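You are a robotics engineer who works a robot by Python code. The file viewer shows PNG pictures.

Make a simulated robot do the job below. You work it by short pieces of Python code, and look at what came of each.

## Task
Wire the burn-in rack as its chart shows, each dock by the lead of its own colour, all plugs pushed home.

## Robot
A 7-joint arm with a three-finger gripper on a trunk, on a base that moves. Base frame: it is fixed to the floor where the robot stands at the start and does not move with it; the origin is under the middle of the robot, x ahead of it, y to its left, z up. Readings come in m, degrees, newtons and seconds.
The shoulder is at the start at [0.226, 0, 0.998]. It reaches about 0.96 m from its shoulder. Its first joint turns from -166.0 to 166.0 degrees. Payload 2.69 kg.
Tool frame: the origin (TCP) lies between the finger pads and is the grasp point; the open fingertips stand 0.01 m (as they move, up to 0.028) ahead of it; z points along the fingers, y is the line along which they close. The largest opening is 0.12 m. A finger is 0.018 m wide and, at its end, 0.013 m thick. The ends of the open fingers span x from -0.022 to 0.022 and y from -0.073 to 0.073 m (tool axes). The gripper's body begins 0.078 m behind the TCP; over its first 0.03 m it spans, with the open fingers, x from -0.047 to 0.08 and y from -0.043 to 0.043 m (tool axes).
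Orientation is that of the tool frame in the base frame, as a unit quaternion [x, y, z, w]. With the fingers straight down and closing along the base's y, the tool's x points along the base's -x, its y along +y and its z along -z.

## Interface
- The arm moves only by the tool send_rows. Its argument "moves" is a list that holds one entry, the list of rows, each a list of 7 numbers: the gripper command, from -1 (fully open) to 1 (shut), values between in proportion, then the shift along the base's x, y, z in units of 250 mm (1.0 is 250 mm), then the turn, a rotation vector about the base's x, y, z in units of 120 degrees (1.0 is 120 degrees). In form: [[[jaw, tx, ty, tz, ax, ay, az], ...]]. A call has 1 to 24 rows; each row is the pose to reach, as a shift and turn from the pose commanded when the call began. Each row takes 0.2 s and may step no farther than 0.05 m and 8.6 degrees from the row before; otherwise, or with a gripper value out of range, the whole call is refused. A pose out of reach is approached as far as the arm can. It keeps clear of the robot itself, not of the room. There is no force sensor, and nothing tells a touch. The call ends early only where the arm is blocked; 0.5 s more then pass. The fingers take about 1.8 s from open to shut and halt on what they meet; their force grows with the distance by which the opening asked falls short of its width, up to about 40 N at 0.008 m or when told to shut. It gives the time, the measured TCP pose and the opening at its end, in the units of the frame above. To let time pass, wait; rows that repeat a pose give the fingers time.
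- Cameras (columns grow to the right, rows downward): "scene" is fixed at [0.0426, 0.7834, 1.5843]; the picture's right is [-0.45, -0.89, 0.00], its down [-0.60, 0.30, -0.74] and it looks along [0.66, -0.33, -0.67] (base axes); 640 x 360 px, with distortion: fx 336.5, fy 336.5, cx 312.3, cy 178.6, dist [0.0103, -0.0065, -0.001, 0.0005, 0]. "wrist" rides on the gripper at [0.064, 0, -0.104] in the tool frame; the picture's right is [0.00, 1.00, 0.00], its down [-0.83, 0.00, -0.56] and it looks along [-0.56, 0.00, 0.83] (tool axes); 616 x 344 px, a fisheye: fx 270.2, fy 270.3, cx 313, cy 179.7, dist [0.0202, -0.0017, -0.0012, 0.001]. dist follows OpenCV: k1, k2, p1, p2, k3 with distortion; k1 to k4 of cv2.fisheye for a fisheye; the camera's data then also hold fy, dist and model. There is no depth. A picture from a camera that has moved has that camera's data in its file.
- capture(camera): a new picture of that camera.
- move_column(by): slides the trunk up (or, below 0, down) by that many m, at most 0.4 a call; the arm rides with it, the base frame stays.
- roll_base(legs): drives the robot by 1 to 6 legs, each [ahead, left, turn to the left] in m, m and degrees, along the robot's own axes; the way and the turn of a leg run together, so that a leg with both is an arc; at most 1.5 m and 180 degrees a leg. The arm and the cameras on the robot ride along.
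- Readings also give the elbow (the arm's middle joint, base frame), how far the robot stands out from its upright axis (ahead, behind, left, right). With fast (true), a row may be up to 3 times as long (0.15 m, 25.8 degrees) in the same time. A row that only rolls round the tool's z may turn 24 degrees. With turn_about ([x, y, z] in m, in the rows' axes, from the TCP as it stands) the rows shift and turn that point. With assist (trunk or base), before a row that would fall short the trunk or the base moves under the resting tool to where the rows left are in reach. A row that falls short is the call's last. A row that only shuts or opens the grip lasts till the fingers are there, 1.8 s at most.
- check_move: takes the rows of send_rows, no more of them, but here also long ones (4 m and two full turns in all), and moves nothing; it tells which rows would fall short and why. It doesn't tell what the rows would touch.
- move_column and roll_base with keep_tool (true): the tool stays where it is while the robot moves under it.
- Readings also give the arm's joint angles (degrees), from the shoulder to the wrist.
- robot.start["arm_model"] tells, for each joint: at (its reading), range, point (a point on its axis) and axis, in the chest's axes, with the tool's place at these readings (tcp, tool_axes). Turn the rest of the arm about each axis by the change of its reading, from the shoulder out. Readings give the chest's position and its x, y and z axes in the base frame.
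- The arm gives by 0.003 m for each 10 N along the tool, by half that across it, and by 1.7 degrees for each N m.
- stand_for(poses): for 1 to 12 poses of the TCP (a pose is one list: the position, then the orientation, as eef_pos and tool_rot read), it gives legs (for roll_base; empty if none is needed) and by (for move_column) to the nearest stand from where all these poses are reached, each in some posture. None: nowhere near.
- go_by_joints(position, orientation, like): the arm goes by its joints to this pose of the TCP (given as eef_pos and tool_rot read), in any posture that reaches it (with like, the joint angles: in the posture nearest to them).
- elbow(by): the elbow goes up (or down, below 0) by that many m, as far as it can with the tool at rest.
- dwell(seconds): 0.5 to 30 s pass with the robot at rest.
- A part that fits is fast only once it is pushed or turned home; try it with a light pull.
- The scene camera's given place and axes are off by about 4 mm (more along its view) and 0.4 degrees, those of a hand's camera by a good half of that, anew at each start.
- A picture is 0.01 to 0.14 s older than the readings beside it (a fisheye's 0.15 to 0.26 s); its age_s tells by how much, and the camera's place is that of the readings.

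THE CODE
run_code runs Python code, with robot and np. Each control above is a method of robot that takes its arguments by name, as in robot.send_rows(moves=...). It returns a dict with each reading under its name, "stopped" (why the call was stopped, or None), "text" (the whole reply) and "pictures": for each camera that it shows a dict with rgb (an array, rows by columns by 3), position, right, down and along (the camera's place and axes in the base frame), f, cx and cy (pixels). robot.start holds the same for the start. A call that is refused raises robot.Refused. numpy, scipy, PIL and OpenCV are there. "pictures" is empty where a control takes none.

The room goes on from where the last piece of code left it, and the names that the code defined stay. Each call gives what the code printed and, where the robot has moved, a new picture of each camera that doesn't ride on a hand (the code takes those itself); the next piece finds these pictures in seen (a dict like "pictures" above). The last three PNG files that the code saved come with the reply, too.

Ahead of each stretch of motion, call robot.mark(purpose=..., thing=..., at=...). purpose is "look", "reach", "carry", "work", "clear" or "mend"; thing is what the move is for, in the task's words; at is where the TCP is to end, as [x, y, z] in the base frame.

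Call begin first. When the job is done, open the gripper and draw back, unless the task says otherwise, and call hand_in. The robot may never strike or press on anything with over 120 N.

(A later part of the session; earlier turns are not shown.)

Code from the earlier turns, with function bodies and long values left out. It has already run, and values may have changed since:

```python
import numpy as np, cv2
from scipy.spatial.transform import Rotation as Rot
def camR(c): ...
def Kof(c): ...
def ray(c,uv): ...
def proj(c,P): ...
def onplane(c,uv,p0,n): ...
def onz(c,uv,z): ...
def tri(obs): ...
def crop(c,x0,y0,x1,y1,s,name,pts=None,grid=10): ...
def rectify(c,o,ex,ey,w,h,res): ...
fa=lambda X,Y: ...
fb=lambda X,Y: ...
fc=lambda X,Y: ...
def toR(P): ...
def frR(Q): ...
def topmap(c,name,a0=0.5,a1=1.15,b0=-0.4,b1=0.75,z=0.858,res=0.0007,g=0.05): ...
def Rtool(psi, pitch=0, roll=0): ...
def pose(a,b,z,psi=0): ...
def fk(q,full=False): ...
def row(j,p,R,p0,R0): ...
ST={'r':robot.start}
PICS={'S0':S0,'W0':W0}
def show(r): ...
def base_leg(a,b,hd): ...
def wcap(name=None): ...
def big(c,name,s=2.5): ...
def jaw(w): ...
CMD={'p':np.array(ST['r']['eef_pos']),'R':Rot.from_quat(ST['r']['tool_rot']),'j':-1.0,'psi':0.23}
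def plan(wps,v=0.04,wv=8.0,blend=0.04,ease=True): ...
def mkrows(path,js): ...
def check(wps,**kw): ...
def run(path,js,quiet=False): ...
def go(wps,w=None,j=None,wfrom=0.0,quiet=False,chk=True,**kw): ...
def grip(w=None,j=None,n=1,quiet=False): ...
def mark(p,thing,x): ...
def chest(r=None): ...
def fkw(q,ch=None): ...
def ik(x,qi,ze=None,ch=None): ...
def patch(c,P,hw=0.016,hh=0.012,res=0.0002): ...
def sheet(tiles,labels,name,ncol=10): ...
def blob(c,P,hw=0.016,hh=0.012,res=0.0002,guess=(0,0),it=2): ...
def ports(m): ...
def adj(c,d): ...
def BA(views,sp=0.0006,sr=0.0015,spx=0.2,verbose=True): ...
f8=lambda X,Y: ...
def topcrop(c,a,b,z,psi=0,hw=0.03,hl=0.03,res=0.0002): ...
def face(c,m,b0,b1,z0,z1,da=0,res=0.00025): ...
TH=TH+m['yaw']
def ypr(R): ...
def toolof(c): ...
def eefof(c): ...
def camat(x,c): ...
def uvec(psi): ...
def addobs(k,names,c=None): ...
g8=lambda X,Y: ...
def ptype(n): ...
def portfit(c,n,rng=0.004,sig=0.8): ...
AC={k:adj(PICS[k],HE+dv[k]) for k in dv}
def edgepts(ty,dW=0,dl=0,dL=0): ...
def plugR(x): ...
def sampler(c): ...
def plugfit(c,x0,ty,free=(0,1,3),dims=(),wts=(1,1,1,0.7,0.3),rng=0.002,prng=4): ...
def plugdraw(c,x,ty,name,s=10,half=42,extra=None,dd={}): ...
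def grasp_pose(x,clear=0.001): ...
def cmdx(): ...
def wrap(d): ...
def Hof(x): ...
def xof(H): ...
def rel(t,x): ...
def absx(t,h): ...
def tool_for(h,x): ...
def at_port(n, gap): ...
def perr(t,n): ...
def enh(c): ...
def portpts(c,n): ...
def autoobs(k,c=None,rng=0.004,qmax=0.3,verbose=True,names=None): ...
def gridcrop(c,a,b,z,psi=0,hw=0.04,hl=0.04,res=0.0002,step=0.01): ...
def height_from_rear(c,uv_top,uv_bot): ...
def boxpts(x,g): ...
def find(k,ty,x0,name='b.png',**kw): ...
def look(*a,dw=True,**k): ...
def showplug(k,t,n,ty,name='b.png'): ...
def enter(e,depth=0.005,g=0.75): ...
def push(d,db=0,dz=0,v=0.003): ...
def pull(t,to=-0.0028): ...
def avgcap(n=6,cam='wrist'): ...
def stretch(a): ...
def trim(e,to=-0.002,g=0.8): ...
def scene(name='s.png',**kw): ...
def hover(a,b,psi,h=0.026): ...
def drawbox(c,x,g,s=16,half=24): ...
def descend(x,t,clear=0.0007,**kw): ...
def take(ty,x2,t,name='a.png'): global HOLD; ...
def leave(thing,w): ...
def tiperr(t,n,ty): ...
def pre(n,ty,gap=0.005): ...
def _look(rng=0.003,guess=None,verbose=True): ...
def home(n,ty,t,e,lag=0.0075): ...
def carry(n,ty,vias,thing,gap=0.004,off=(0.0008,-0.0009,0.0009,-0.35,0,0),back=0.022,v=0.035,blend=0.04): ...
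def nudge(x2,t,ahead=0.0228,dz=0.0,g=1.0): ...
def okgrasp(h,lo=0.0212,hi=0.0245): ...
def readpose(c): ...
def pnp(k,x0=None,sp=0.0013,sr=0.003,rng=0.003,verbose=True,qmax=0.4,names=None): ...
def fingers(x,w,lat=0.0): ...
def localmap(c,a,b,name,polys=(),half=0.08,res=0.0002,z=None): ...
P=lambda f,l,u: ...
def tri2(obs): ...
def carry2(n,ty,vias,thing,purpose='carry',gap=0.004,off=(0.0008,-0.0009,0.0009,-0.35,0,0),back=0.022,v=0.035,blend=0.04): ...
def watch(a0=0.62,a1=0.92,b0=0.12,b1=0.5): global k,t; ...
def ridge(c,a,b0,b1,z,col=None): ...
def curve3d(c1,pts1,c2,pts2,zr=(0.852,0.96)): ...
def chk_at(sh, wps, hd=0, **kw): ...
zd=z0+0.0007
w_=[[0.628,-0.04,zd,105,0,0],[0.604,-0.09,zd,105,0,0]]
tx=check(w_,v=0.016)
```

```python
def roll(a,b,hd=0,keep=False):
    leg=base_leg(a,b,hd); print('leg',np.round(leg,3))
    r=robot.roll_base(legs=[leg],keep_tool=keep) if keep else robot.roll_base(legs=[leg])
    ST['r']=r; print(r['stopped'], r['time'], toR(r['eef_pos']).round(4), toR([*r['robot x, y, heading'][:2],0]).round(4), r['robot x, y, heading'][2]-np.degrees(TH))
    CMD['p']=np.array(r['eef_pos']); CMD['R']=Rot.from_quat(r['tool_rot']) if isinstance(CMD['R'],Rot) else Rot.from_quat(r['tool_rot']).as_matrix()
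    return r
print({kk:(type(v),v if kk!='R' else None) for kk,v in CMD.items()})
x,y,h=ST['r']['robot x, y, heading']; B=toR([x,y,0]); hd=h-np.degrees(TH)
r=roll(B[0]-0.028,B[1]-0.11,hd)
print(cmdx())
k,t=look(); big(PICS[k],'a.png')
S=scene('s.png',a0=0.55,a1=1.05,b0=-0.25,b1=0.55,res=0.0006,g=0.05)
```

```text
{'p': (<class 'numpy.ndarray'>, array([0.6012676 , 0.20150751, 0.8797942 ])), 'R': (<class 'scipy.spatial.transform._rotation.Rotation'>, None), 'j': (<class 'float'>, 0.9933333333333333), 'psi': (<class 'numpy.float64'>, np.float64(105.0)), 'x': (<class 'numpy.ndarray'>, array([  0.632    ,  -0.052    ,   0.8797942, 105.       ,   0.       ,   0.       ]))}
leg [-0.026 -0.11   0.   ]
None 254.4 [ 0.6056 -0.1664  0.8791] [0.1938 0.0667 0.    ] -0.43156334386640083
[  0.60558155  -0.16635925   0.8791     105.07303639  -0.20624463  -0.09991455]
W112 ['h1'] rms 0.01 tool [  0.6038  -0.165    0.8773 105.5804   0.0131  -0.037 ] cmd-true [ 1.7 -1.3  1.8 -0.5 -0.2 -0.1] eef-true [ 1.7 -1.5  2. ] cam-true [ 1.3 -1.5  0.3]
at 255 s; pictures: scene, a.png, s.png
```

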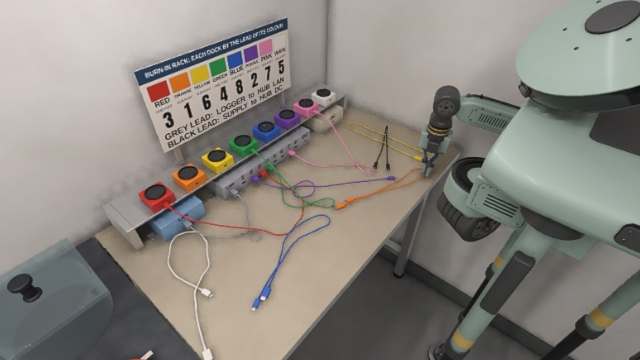

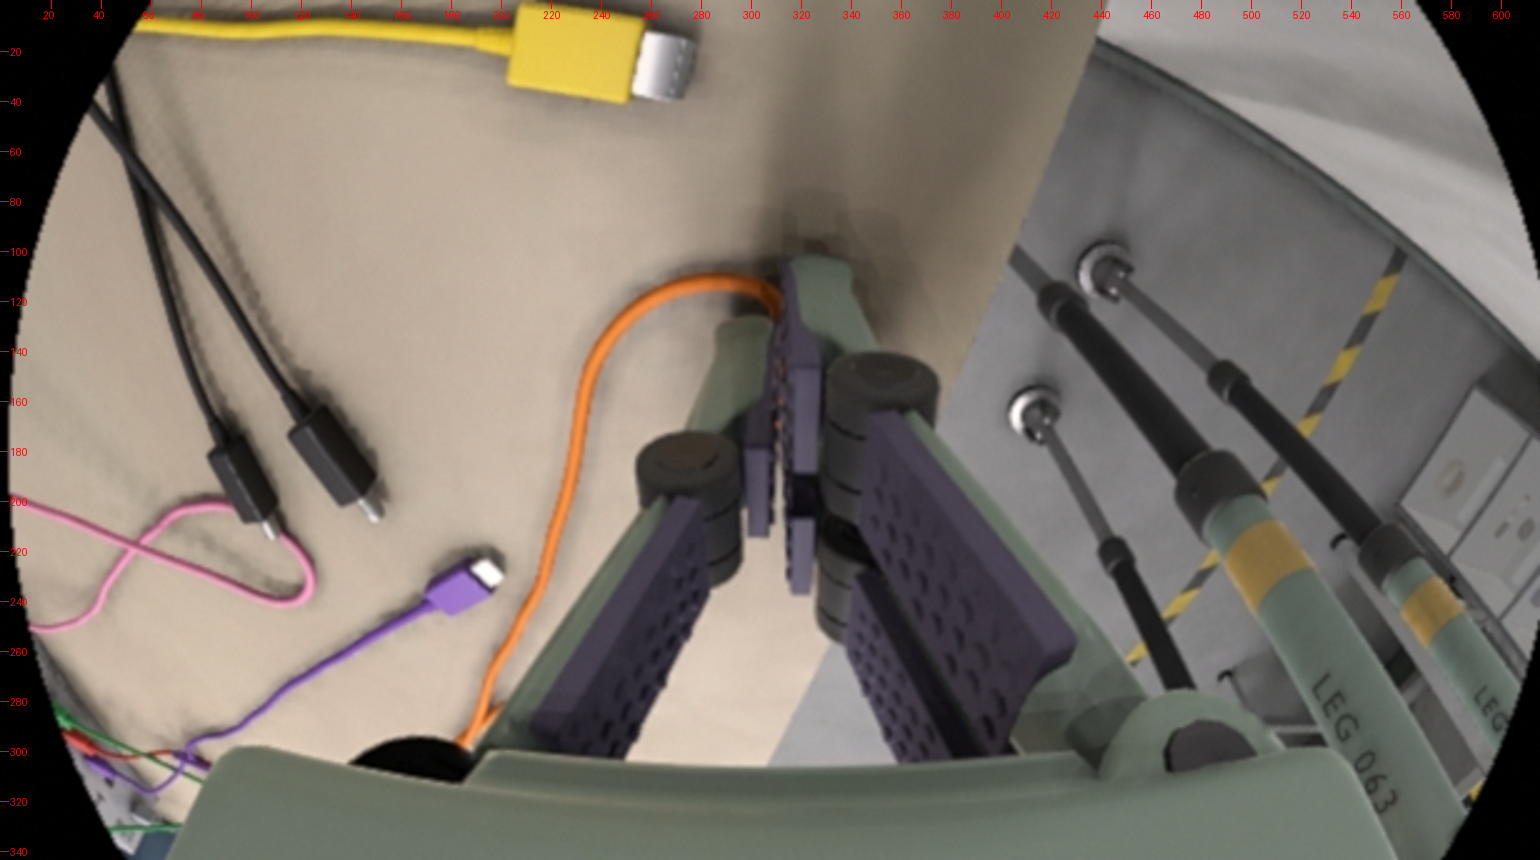

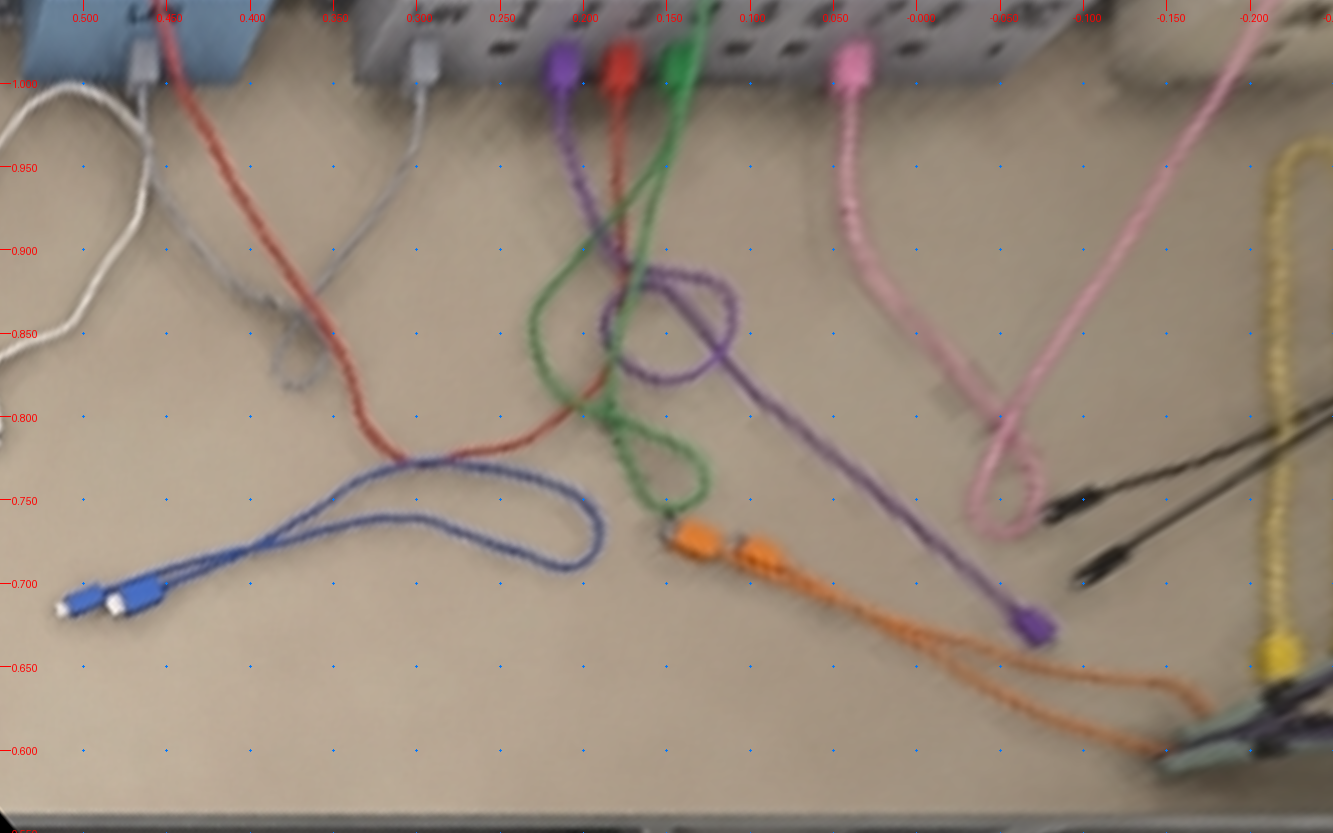

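```python
c0=cmdx(); w_=[[0.603,-0.168,c0[2]+0.0003,165,0,0]]
tx=check(w_); print(tx)
if 'every row' in tx:
    go(w_,v=0.016)
    k,t=look(); big(PICS[k],'a.png')
    S=scene('s.png',a0=0.55,a1=0.85,b0=-0.25,b1=0.25,res=0.0004,g=0.05)
```

```text
every row is in reach
t 257.1 tcp [ 0.6027 -0.1683  0.8783] ypr [165.26  -0.14   0.33] w 0.0001 q [119.4, 93.5, -68.8, 139.0, 108.6, -101.3, -143.6] elb [ 0.265 -0.266  1.035] stop None
W113 [] rms -1.00 tool [  0.602   -0.1665   0.8773 165.3434   0.1758   0.0986] cmd-true [ 1.  -1.5  2.1 -0.3 -0.2 -0.1] eef-true [ 0.5 -1.8  1.1] cam-true [ 0.8 -0.5  0.6]
at 258 s; pictures: scene, a.png, s.png
```

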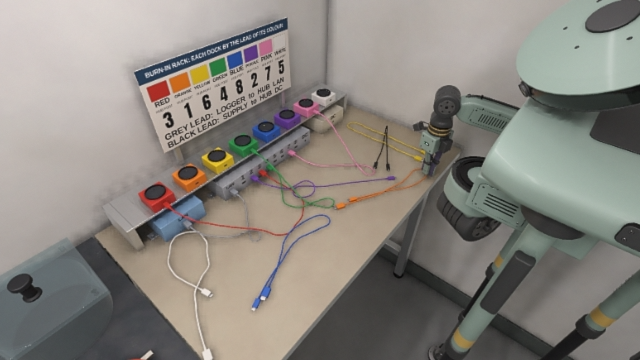

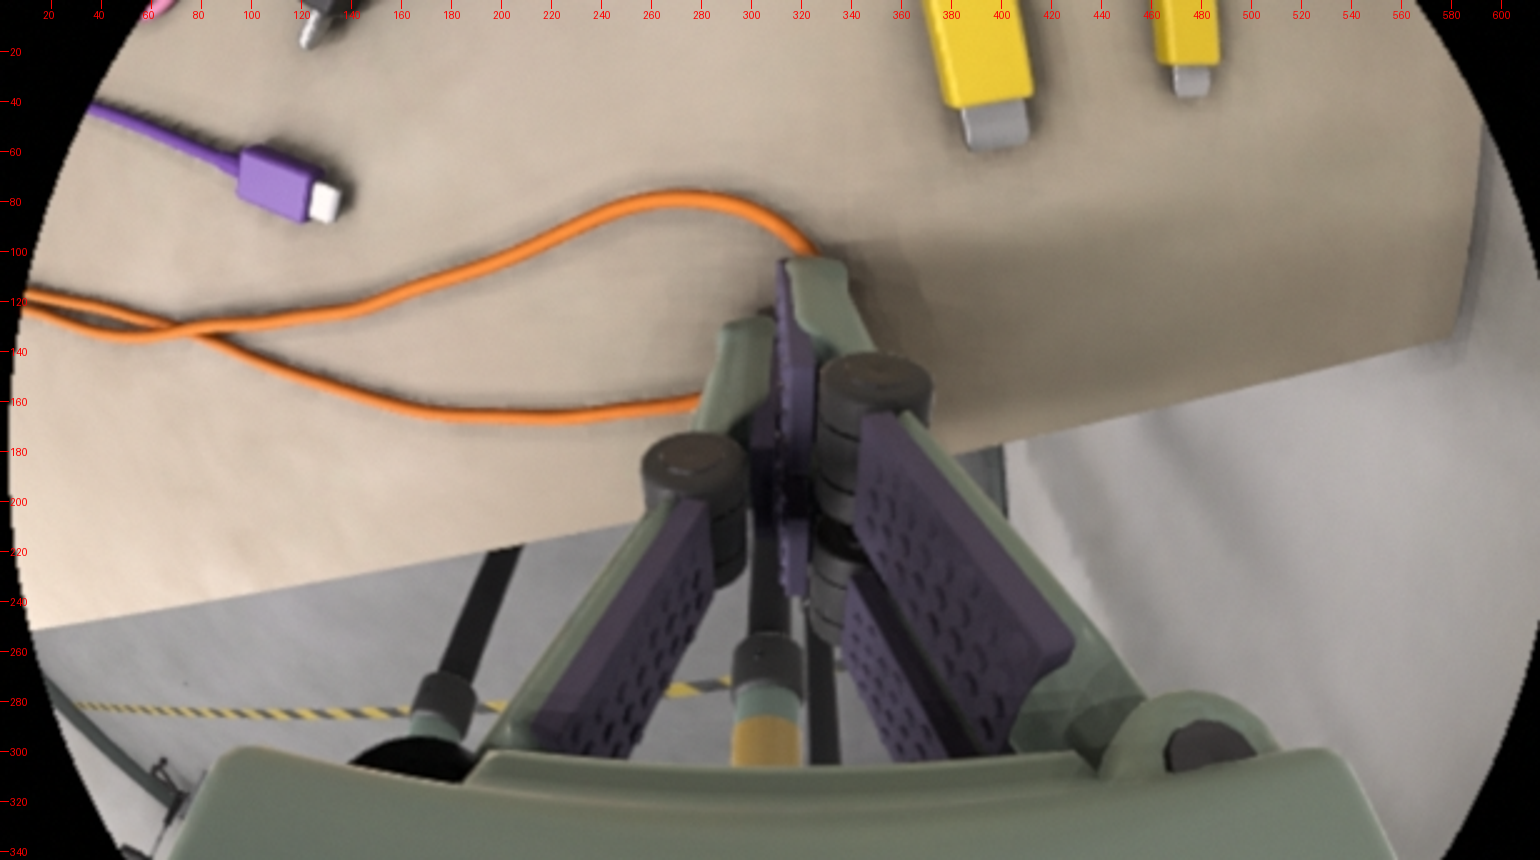

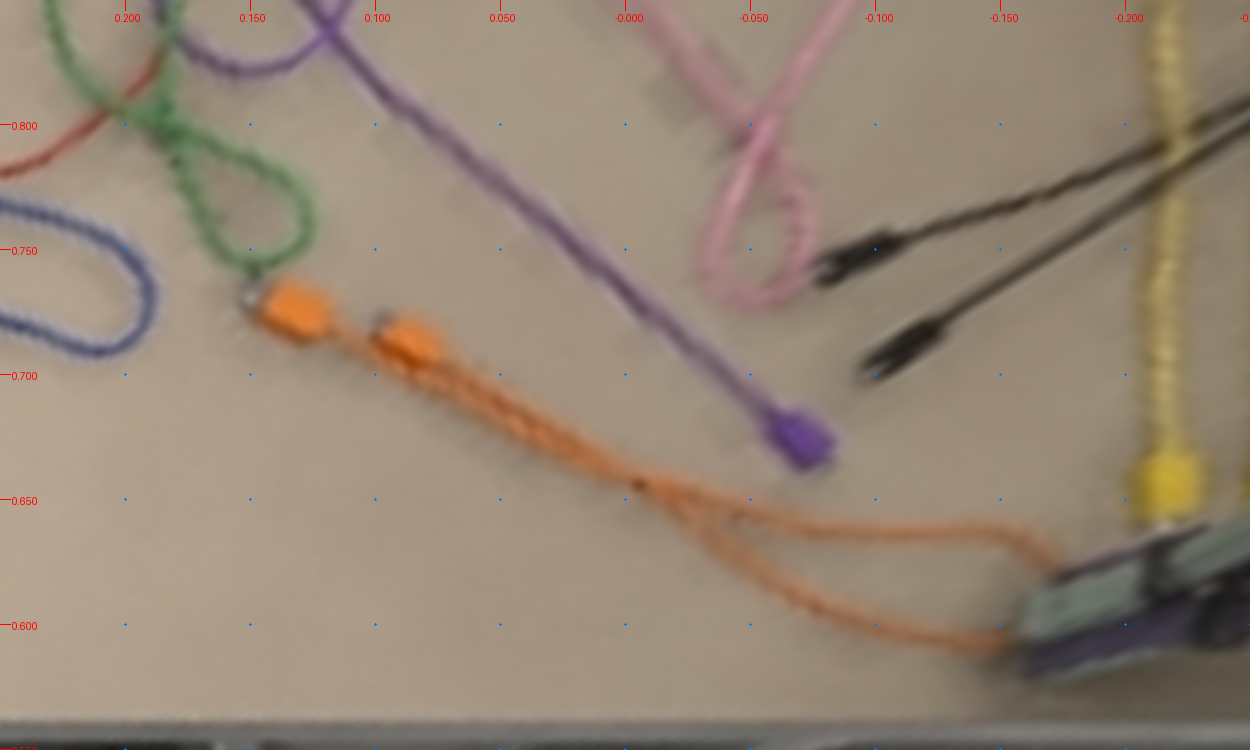

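```python
XF=-0.023
c0=leave('orange lead',0.014)
Hh=hover(0.729,0.143,70)
mark('reach','orange lead, big plug',hover(0.729,0.143,70,0))
wps=[c0+[0,0,0.035,0,0,0],[0.69,-0.02,0.925,115,0,0],Hh+[0,0,0.008,0,0,0],Hh]
print(check(wps))
go(wps,w=0.026,wfrom=0.2,v=0.04,blend=0.025)
k,t=look(); big(PICS[k],'a.png'); x=find(k,'A',[0.729,0.143,70],rng=0.005,prng=12)
localmap(AC[k],0.72,0.115,'c.png',fingers(x,0.024),half=0.06,res=0.00013)
```

```text
every row is in reach
t 261.9 tcp [0.7216 0.1217 0.903 ] ypr [69.93  0.    0.  ] w 0.026 q [61.3, 108.8, -71.0, 134.9, 116.5, -89.5, 6.2] elb [ 0.603 -0.219  1.126] stop None
W114 ['h5', 'h6'] rms 0.04 tool [ 0.7195  0.1244  0.9028 70.4585  0.2159  0.1179] cmd-true [ 1.1 -2.8  1.5 -0.5 -0.2 -0.1] eef-true [ 2.1 -2.8  0.2] cam-true [ 1.6 -2.5  0. ]
plug [ 0.7282  0.1361  0.8563 65.7018  0.      0.    ] in hand mm [ 13.76  -4.4  -46.52] [-4.76 -0.21 -0.14]
at 262 s; pictures: scene, a.png, b.png, c.png
```

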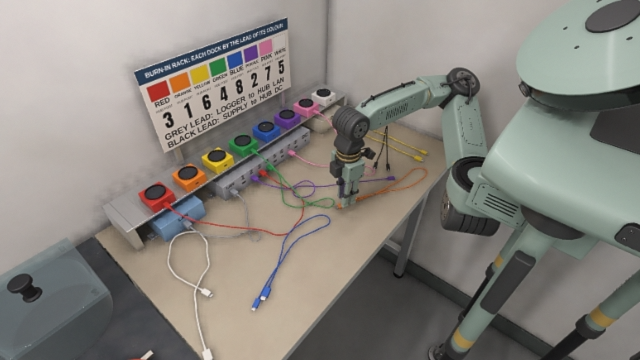

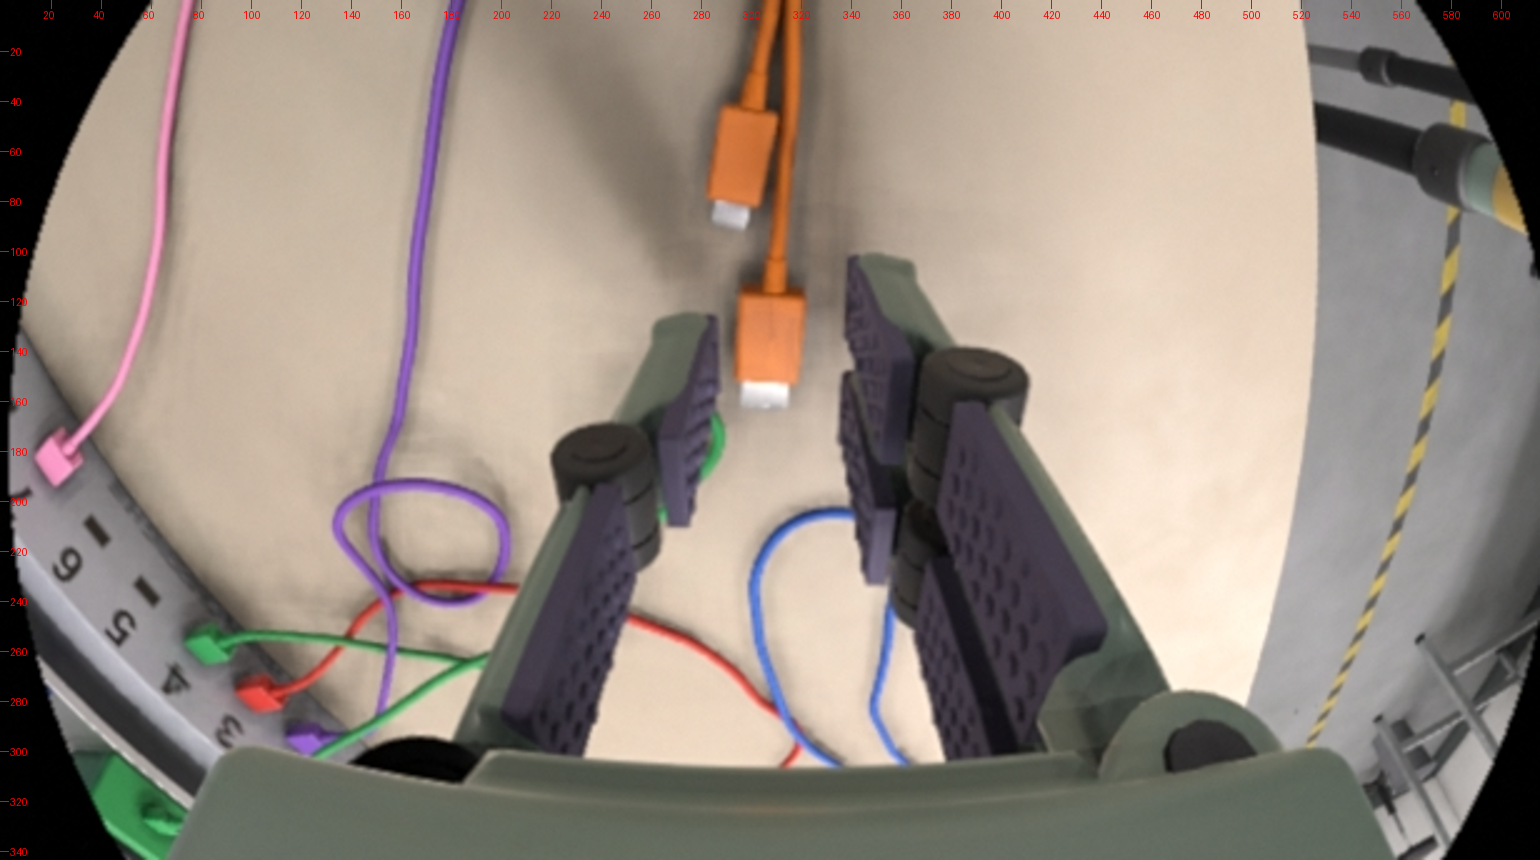

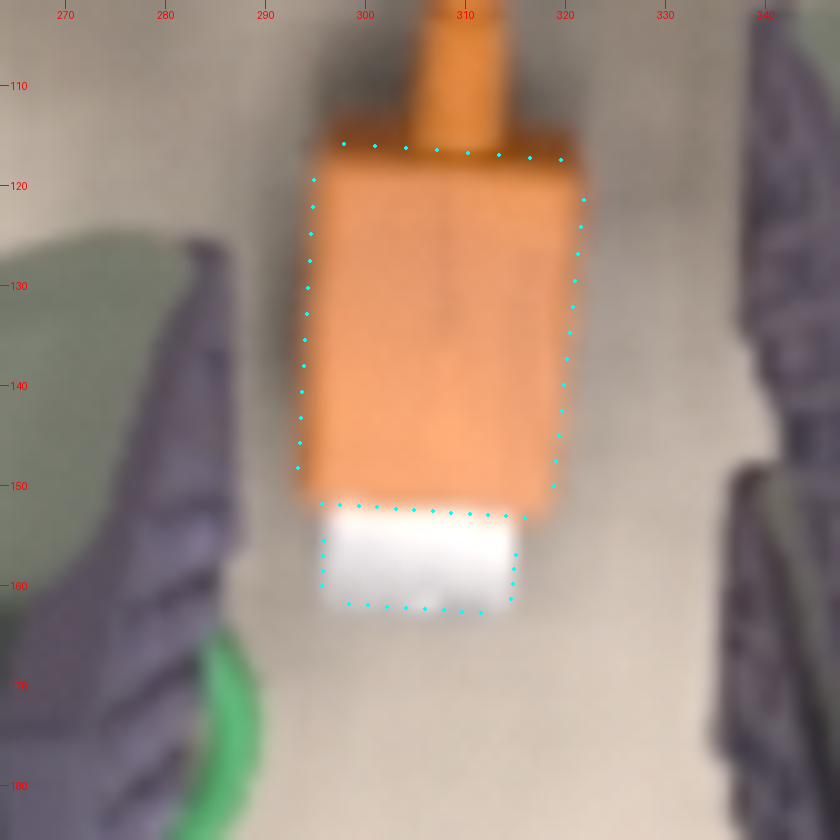

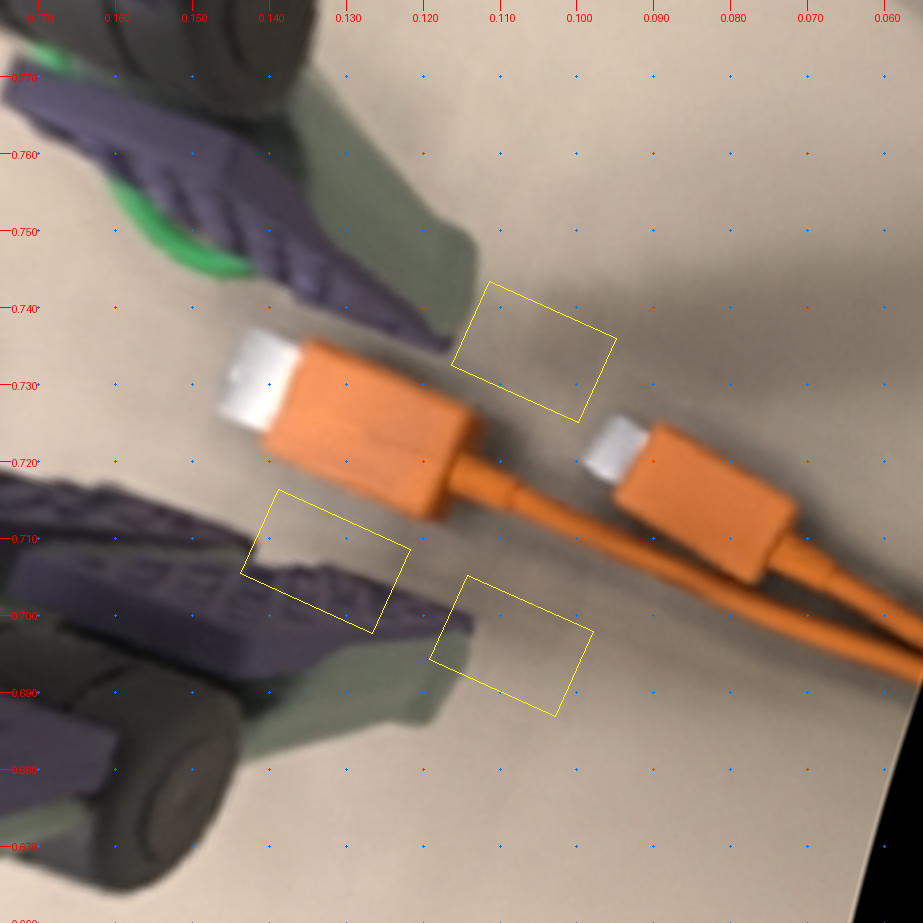

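```python
XF=-0.0226
descend(x,t)
k,t=look(); x2=find(k,'A',x[[0,1,3]],rng=0.002,prng=3); h=rel(t,x2); print(okgrasp(h)); big(PICS[k],'a.png')
```

```text
t 263.5 tcp [0.72   0.1131 0.8805] ypr [65.15  0.    0.  ] w 0.026 q [62.9, 107.6, -74.3, 136.9, 113.2, -87.4, 10.2] elb [ 0.599 -0.229  1.117] stop None
W115 ['h5', 'h6'] rms 0.03 tool [ 0.7187  0.115   0.8792 65.7038  0.0968  0.1528] cmd-true [ 1.  -2.1  1.2 -0.5 -0.1 -0.2] eef-true [ 1.2 -1.9  1.5] cam-true [ 2.2 -0.3  1.4]
plug [ 0.7283  0.1361  0.8563 64.7345  0.      0.    ] in hand mm [ 23.14  -0.15 -22.93] [-0.97 -0.09 -0.15]
True
at 264 s; pictures: scene, b.png, a.png
```

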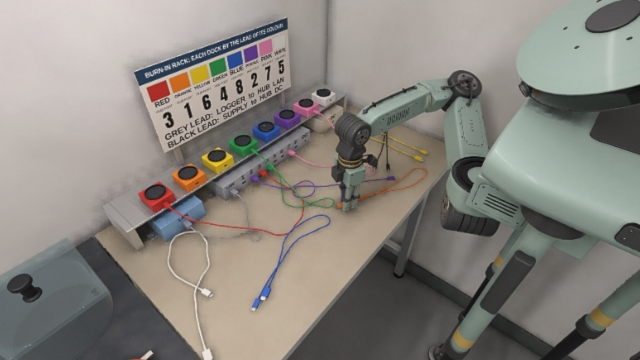

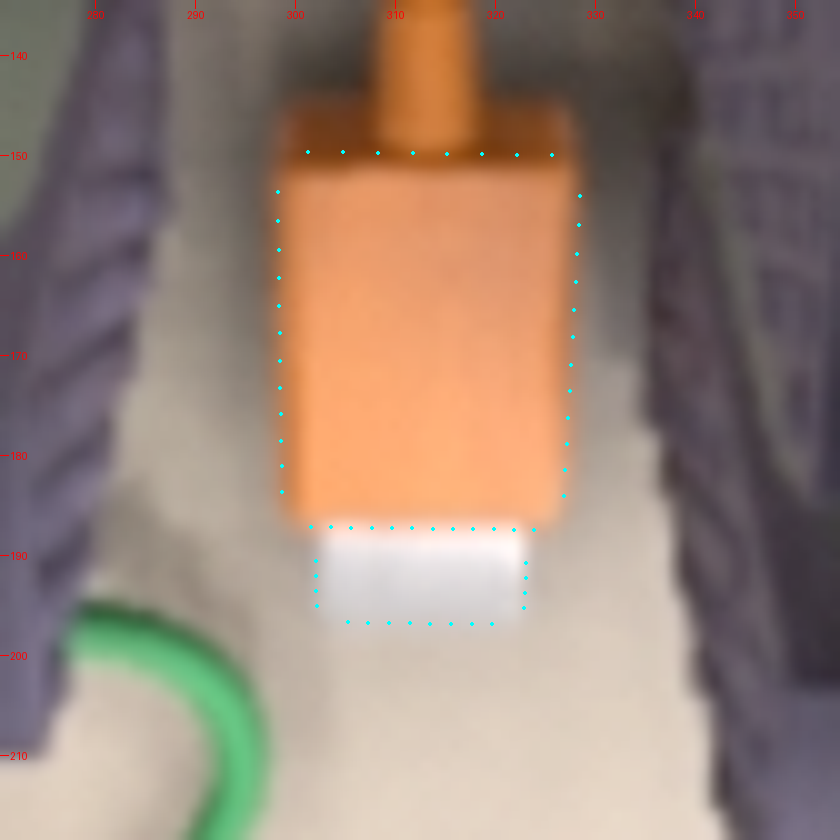

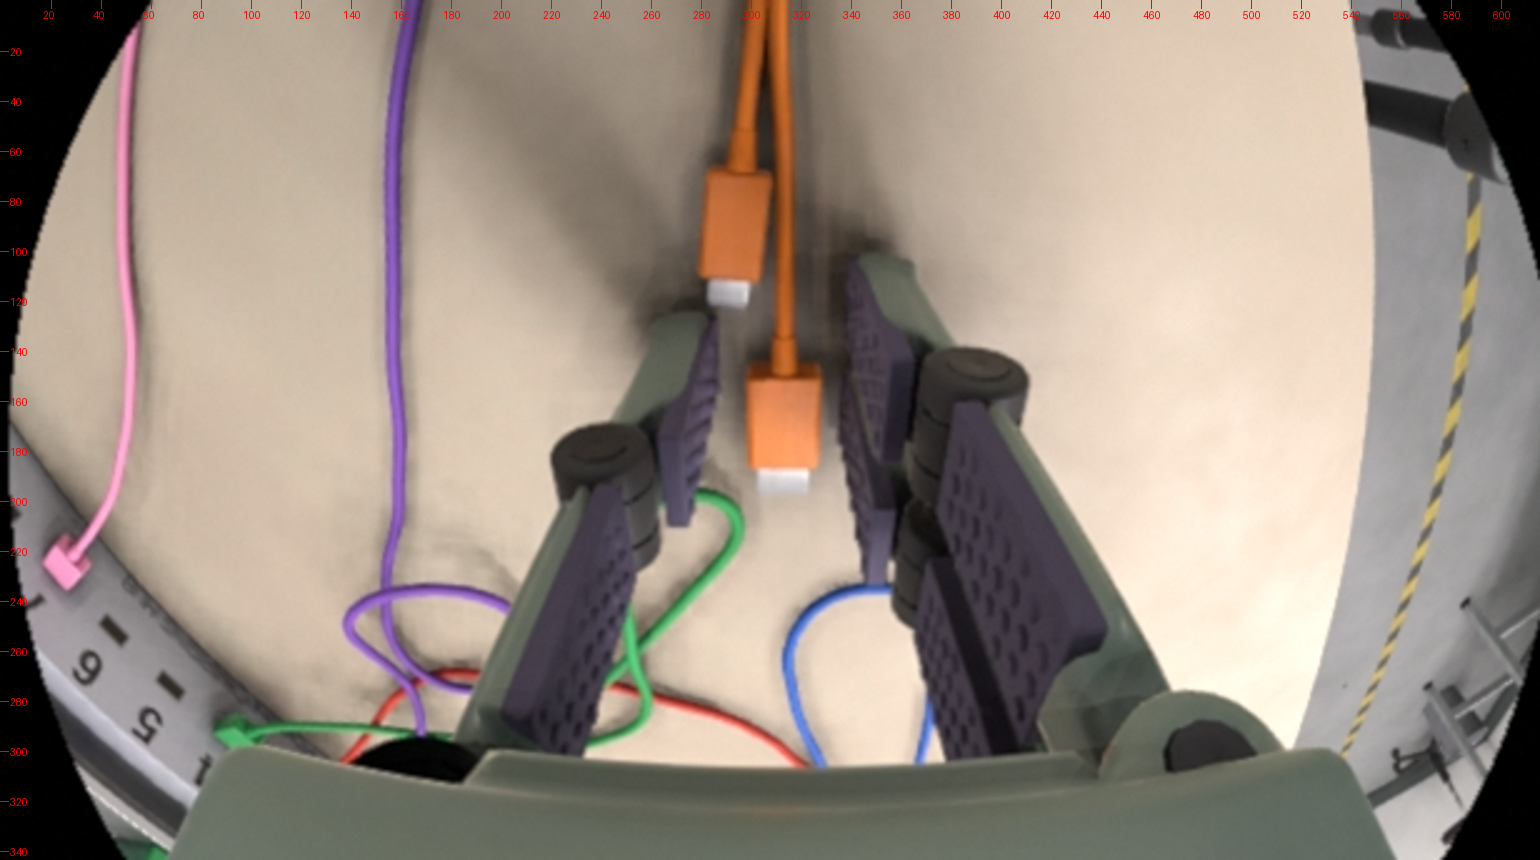

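```python
k,t=take('A',x2,t)
c0=cmdx()
k,t,e=carry('h1','A',[c0+[0.003,0.01,0.03,0,0,0],[0.755,0.28,0.94,55,0,0],[0.86,0.29,0.935,10,0,0]],'orange lead, big plug',back=0.03)
```

```text
t 265.0 tcp [0.7198 0.1131 0.8808] ypr [65.15  0.    0.  ] w 0.016 q [62.9, 107.6, -74.3, 136.9, 113.3, -87.5, 10.2] elb [ 0.598 -0.229  1.118] stop None
W116 ['h5', 'h6'] rms 0.03 tool [ 0.7185  0.1152  0.8794 65.6482  0.092   0.1613] cmd-true [ 1.1 -2.4  1.  -0.4 -0.1 -0.2] eef-true [ 1.3 -2.2  1.4] cam-true [ 2.3 -0.6  1.4]
plug [ 0.7291  0.1362  0.8563 64.6807  0.      0.    ] in hand mm [ 23.41  -1.05 -23.09] [-0.97 -0.09 -0.16]
size-based dz mm 1.65
t 268.8 tcp [0.9688 0.2609 0.9012] ypr [ 0.56 -0.22 -0.05] w 0.016 q [20.1, 105.7, -88.2, 78.3, 104.8, -94.7, 58.0] elb [ 0.753 -0.027  1.097] stop None
W117 ['hDC', 'blue', 'h6', 'h8'] rms 0.01 tool [0.9685 0.2612 0.8992 0.966  0.3264 0.1498] cmd-true [-0.1 -1.5  1.  -0.3 -0.2 -0.2] eef-true [ 0.1 -0.2  2.1] cam-true [ 0.2 -1.5  0.7]
tip vs h1 a -2.96  b 0.63  z -0.01 mm  ypr [-0.    0.23  0.16]
at 269 s; pictures: scene, a.png, b.png, c.png
```

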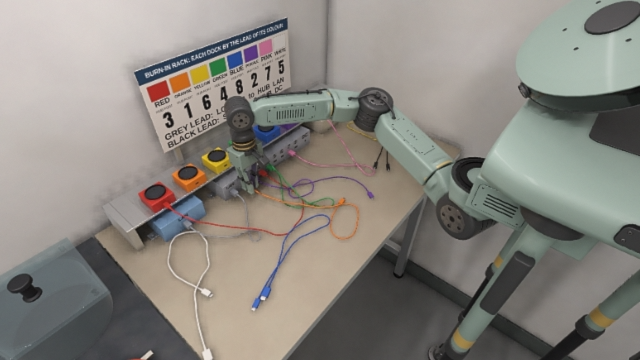

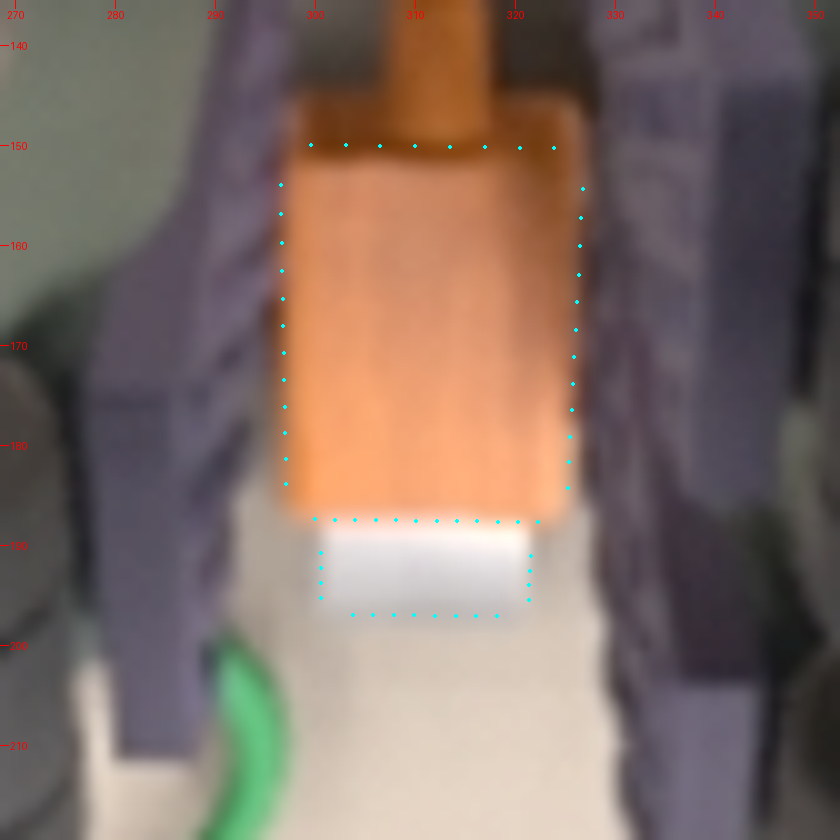

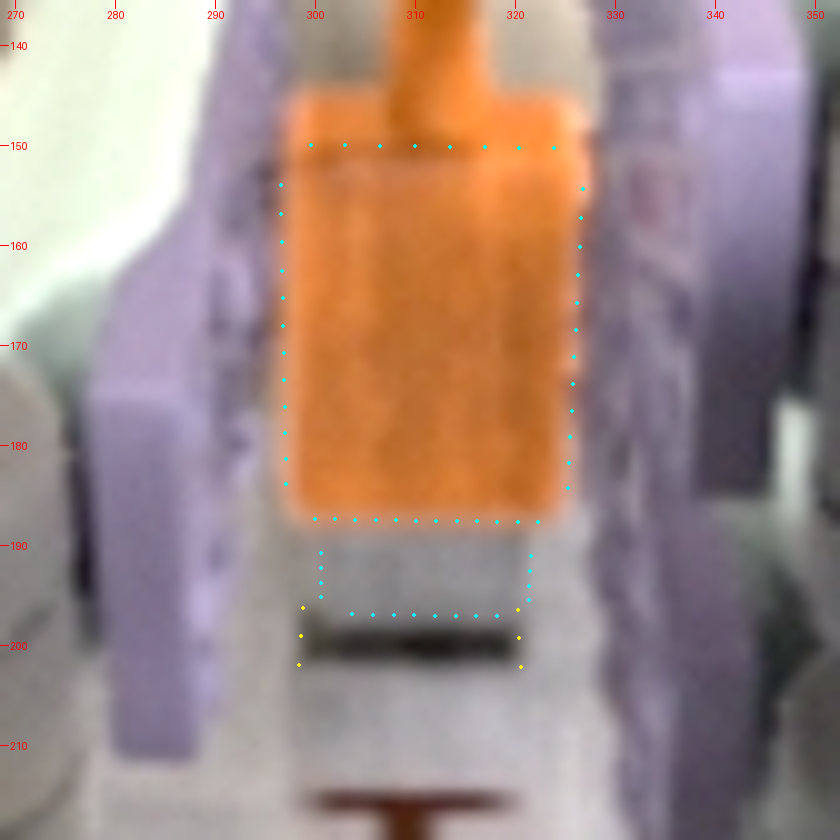

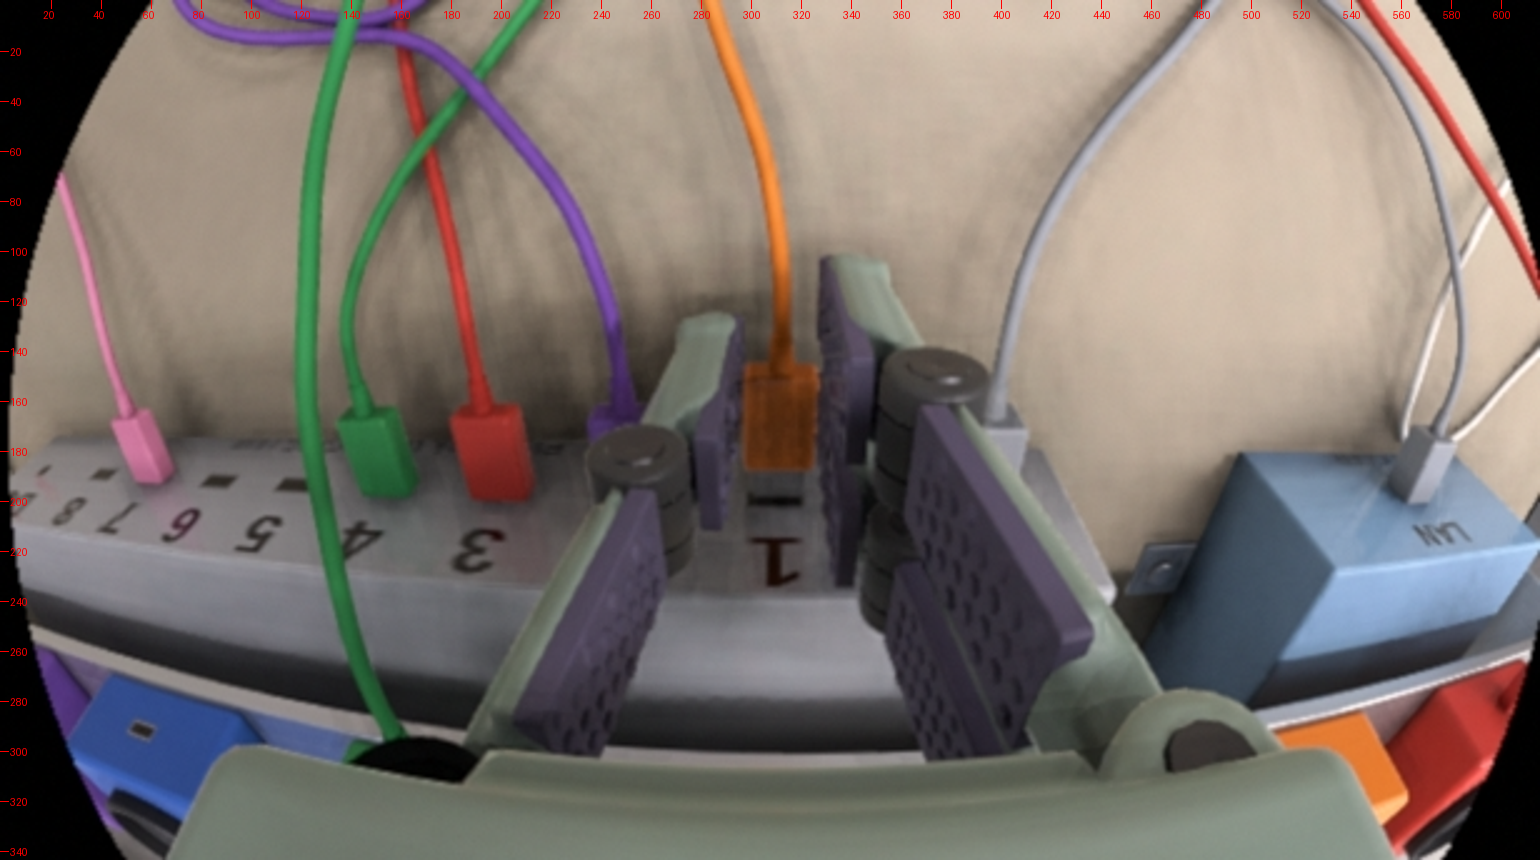

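```python
enter(e,depth=0.004,g=0.6)
k,t=look(); e=tiperr(t,'h1','A'); showplug(k,t,'h1','A','a.png')
if e[0]>0.0018: k,t,e,ok=home('h1','A',t,e)
```

```text
t 270.4 tcp [0.9723 0.2589 0.9008] ypr [ 0.67  0.14 -0.09] w 0.0166 q [19.4, 105.8, -89.1, 76.6, 105.3, -94.6, 56.7] elb [ 0.75  -0.023  1.097] stop None
W118 ['hDC', 'blue', 'h6', 'h8'] rms 0.06 tool [ 0.9734  0.2604  0.9     1.1264 -0.0962  0.1758] cmd-true [ 1.9 -1.1  0.2 -0.5  0.2 -0.2] eef-true [-1.2 -1.5  0.8] cam-true [ 0.3  0.2 -0. ]
tip vs h1 a 1.77  b -0.05  z 0.57 mm  ypr [ 0.16 -0.19  0.17]
at 271 s; pictures: scene, a.png
```

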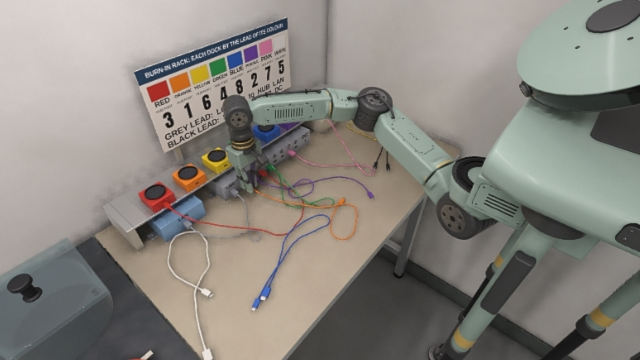

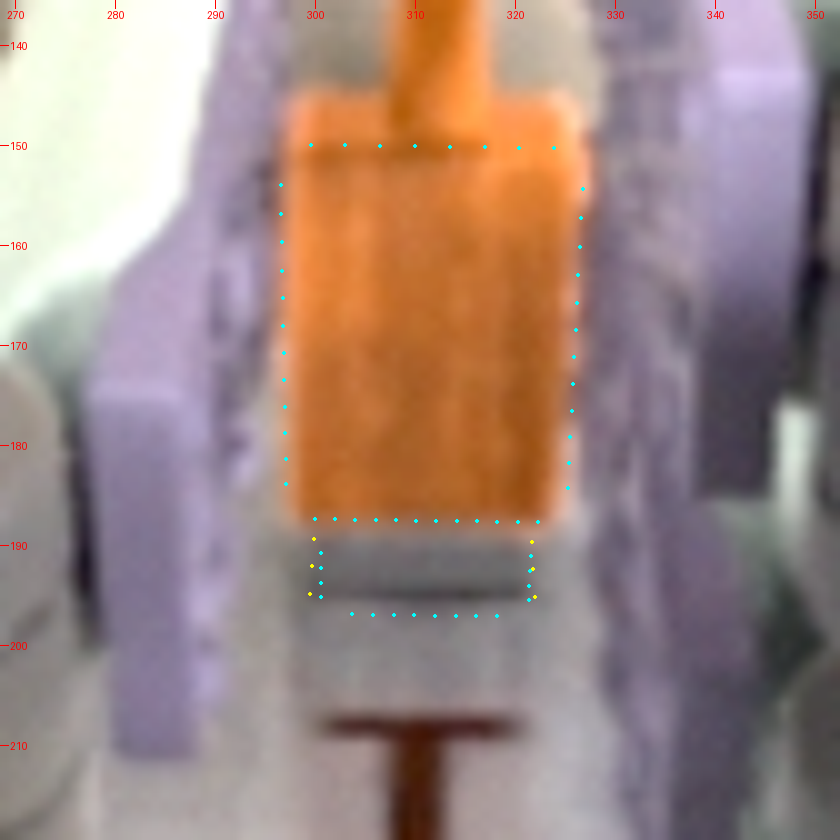

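```python
k,t,e,ok=home('h1','A',t,e)
S=scene('s.png',a0=0.55,a1=1.05,b0=-0.25,b1=0.55,res=0.0006,g=0.05)
```

```text
t 271.7 tcp [0.9777 0.2607 0.9004] ypr [ 0.53  0.25 -0.06] w 0.0166 q [18.8, 105.6, -89.2, 75.3, 105.1, -95.0, 56.2] elb [ 0.752 -0.019  1.096] stop None
advanced 5.5 mm
t 272.6 tcp [0.9788 0.2597 0.9012] ypr [ 0.89  1.02 -0.37] w 0.0166 q [18.1, 105.3, -89.3, 73.7, 105.3, -95.8, 55.1] elb [ 0.754 -0.015  1.096] stop None
W119 ['hDC', 'blue', 'h6', 'h8'] rms 0.06 tool [ 0.9789  0.2612  0.9004  1.2233 -0.9005 -0.1216] cmd-true [ 7.8 -1.8 -0.1 -0.6  1.   0.1] eef-true [-0.1 -1.5  0.8] cam-true [-0.2  0.   0.7]
tip vs h1 a 6.93  b 0.65  z 0.50 mm  ypr [ 0.26 -0.99 -0.14]
t 274.0 tcp [0.9777 0.2584 0.9   ] ypr [ 0.89 -0.47  0.02] w 0.0166 q [19.5, 105.5, -88.6, 76.5, 104.4, -94.4, 56.5] elb [ 0.753 -0.023  1.096] stop None
W120 ['hDC', 'blue', 'h6', 'h8'] rms 0.02 tool [0.978  0.2608 0.8996 1.2128 0.6811 0.2851] cmd-true [-1.6 -1.4  0.7 -0.6 -0.6 -0.3] eef-true [-0.4 -2.5  0.4] cam-true [0.1 0.4 0.4]
tip vs h1 a 6.68  b 0.37  z 0.54 mm  ypr [0.25 0.59 0.3 ]
HOME and fast
at 274 s; pictures: scene, b.png, s.png
```

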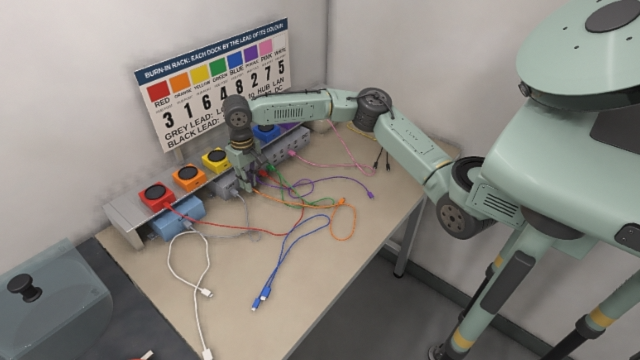

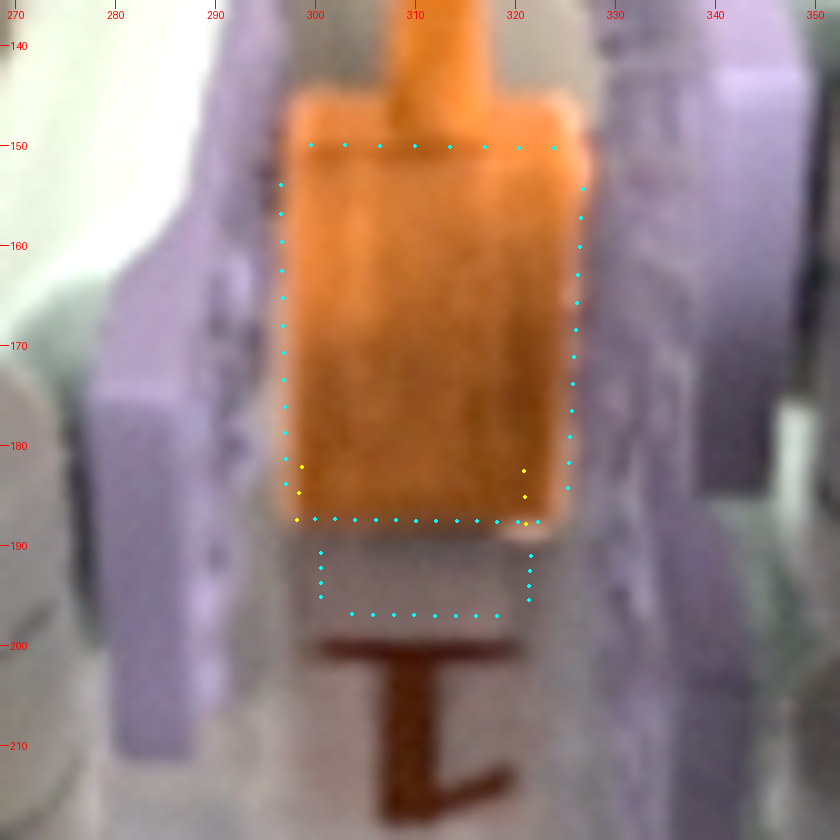

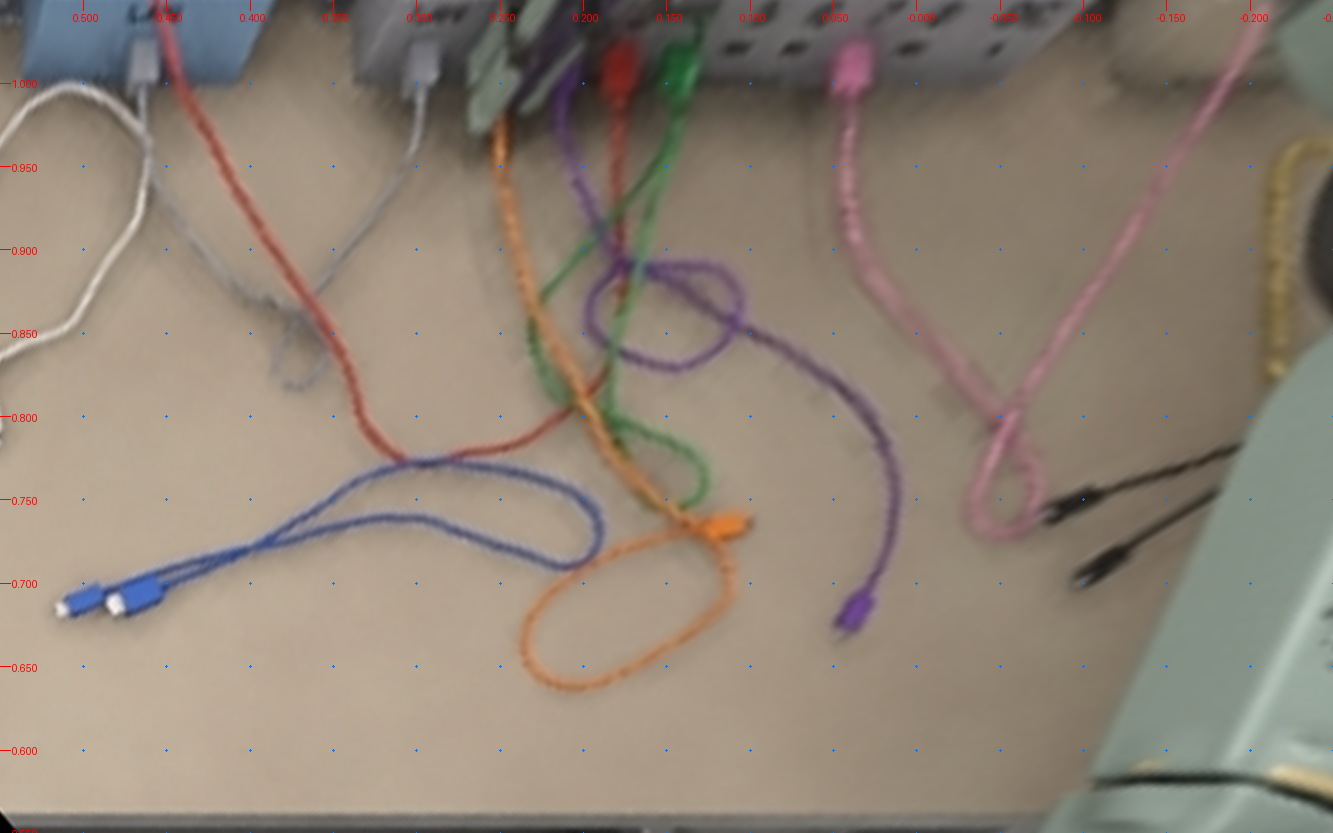

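```python
c0=leave('orange lead, big plug',0.022)
go([c0+[-0.004,0,0.035,0,0,0]],v=0.03,ease=True)
k,t=look(); big(PICS[k],'c.png')
XF=-0.0226
Hh=hover(0.736,0.105,-84,0.032)
mark('reach','orange lead, small plug',hover(0.736,0.105,-84,0))
wps=[[0.92,0.255,0.965,-12,0,0],[0.80,0.17,0.96,-55,0,0],Hh+[0,0,0.01,0,0,0],Hh]
print(check(wps))
go(wps,w=0.022,v=0.04,blend=0.03)
k,t=look(); big(PICS[k],'a.png')
localmap(AC[k],0.735,0.125,'b.png',fingers([0.736,0.105,0.855,-84,0,0],0.022),half=0.06,res=0.00013)
```

```text
t 276.0 tcp [0.9714 0.2579 0.936 ] ypr [ 0.31 -0.2  -0.16] w 0.0221 q [19.4, 108.4, -87.0, 75.3, 106.9, -97.3, 56.7] elb [ 0.746 -0.022  1.113] stop None
W121 ['hDC', 'orange', 'h5', 'blue', 'h6', 'purple', 'h8'] rms 0.06 tool [ 0.9711  0.2594  0.9345  0.6951  0.3173 -0.033 ] cmd-true [ 1.3 -0.   0.8 -0.1 -0.2  0. ] eef-true [ 0.3 -1.2  1.4] cam-true [ 1.8 -0.2 -1. ]
every row is in reach
t 279.4 tcp [0.7345 0.1272 0.9085] ypr [-84.16   0.06   0.1 ] w 0.0221 q [59.5, 109.0, -71.6, 132.3, 116.1, -90.0, 159.6] elb [ 0.611 -0.214  1.13 ] stop None
W122 ['hDC', 'h5', 'h6', 'purple', 'h8'] rms 0.02 tool [  0.7339   0.1263   0.9076 -83.8239   0.1397   0.2237] cmd-true [ 0.2  1.3  2.7 -0.2 -0.1 -0.2] eef-true [1.  1.2 1.4] cam-true [1.  0.6 0.7]
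at 280 s; pictures: scene, c.png, a.png, b.png
```

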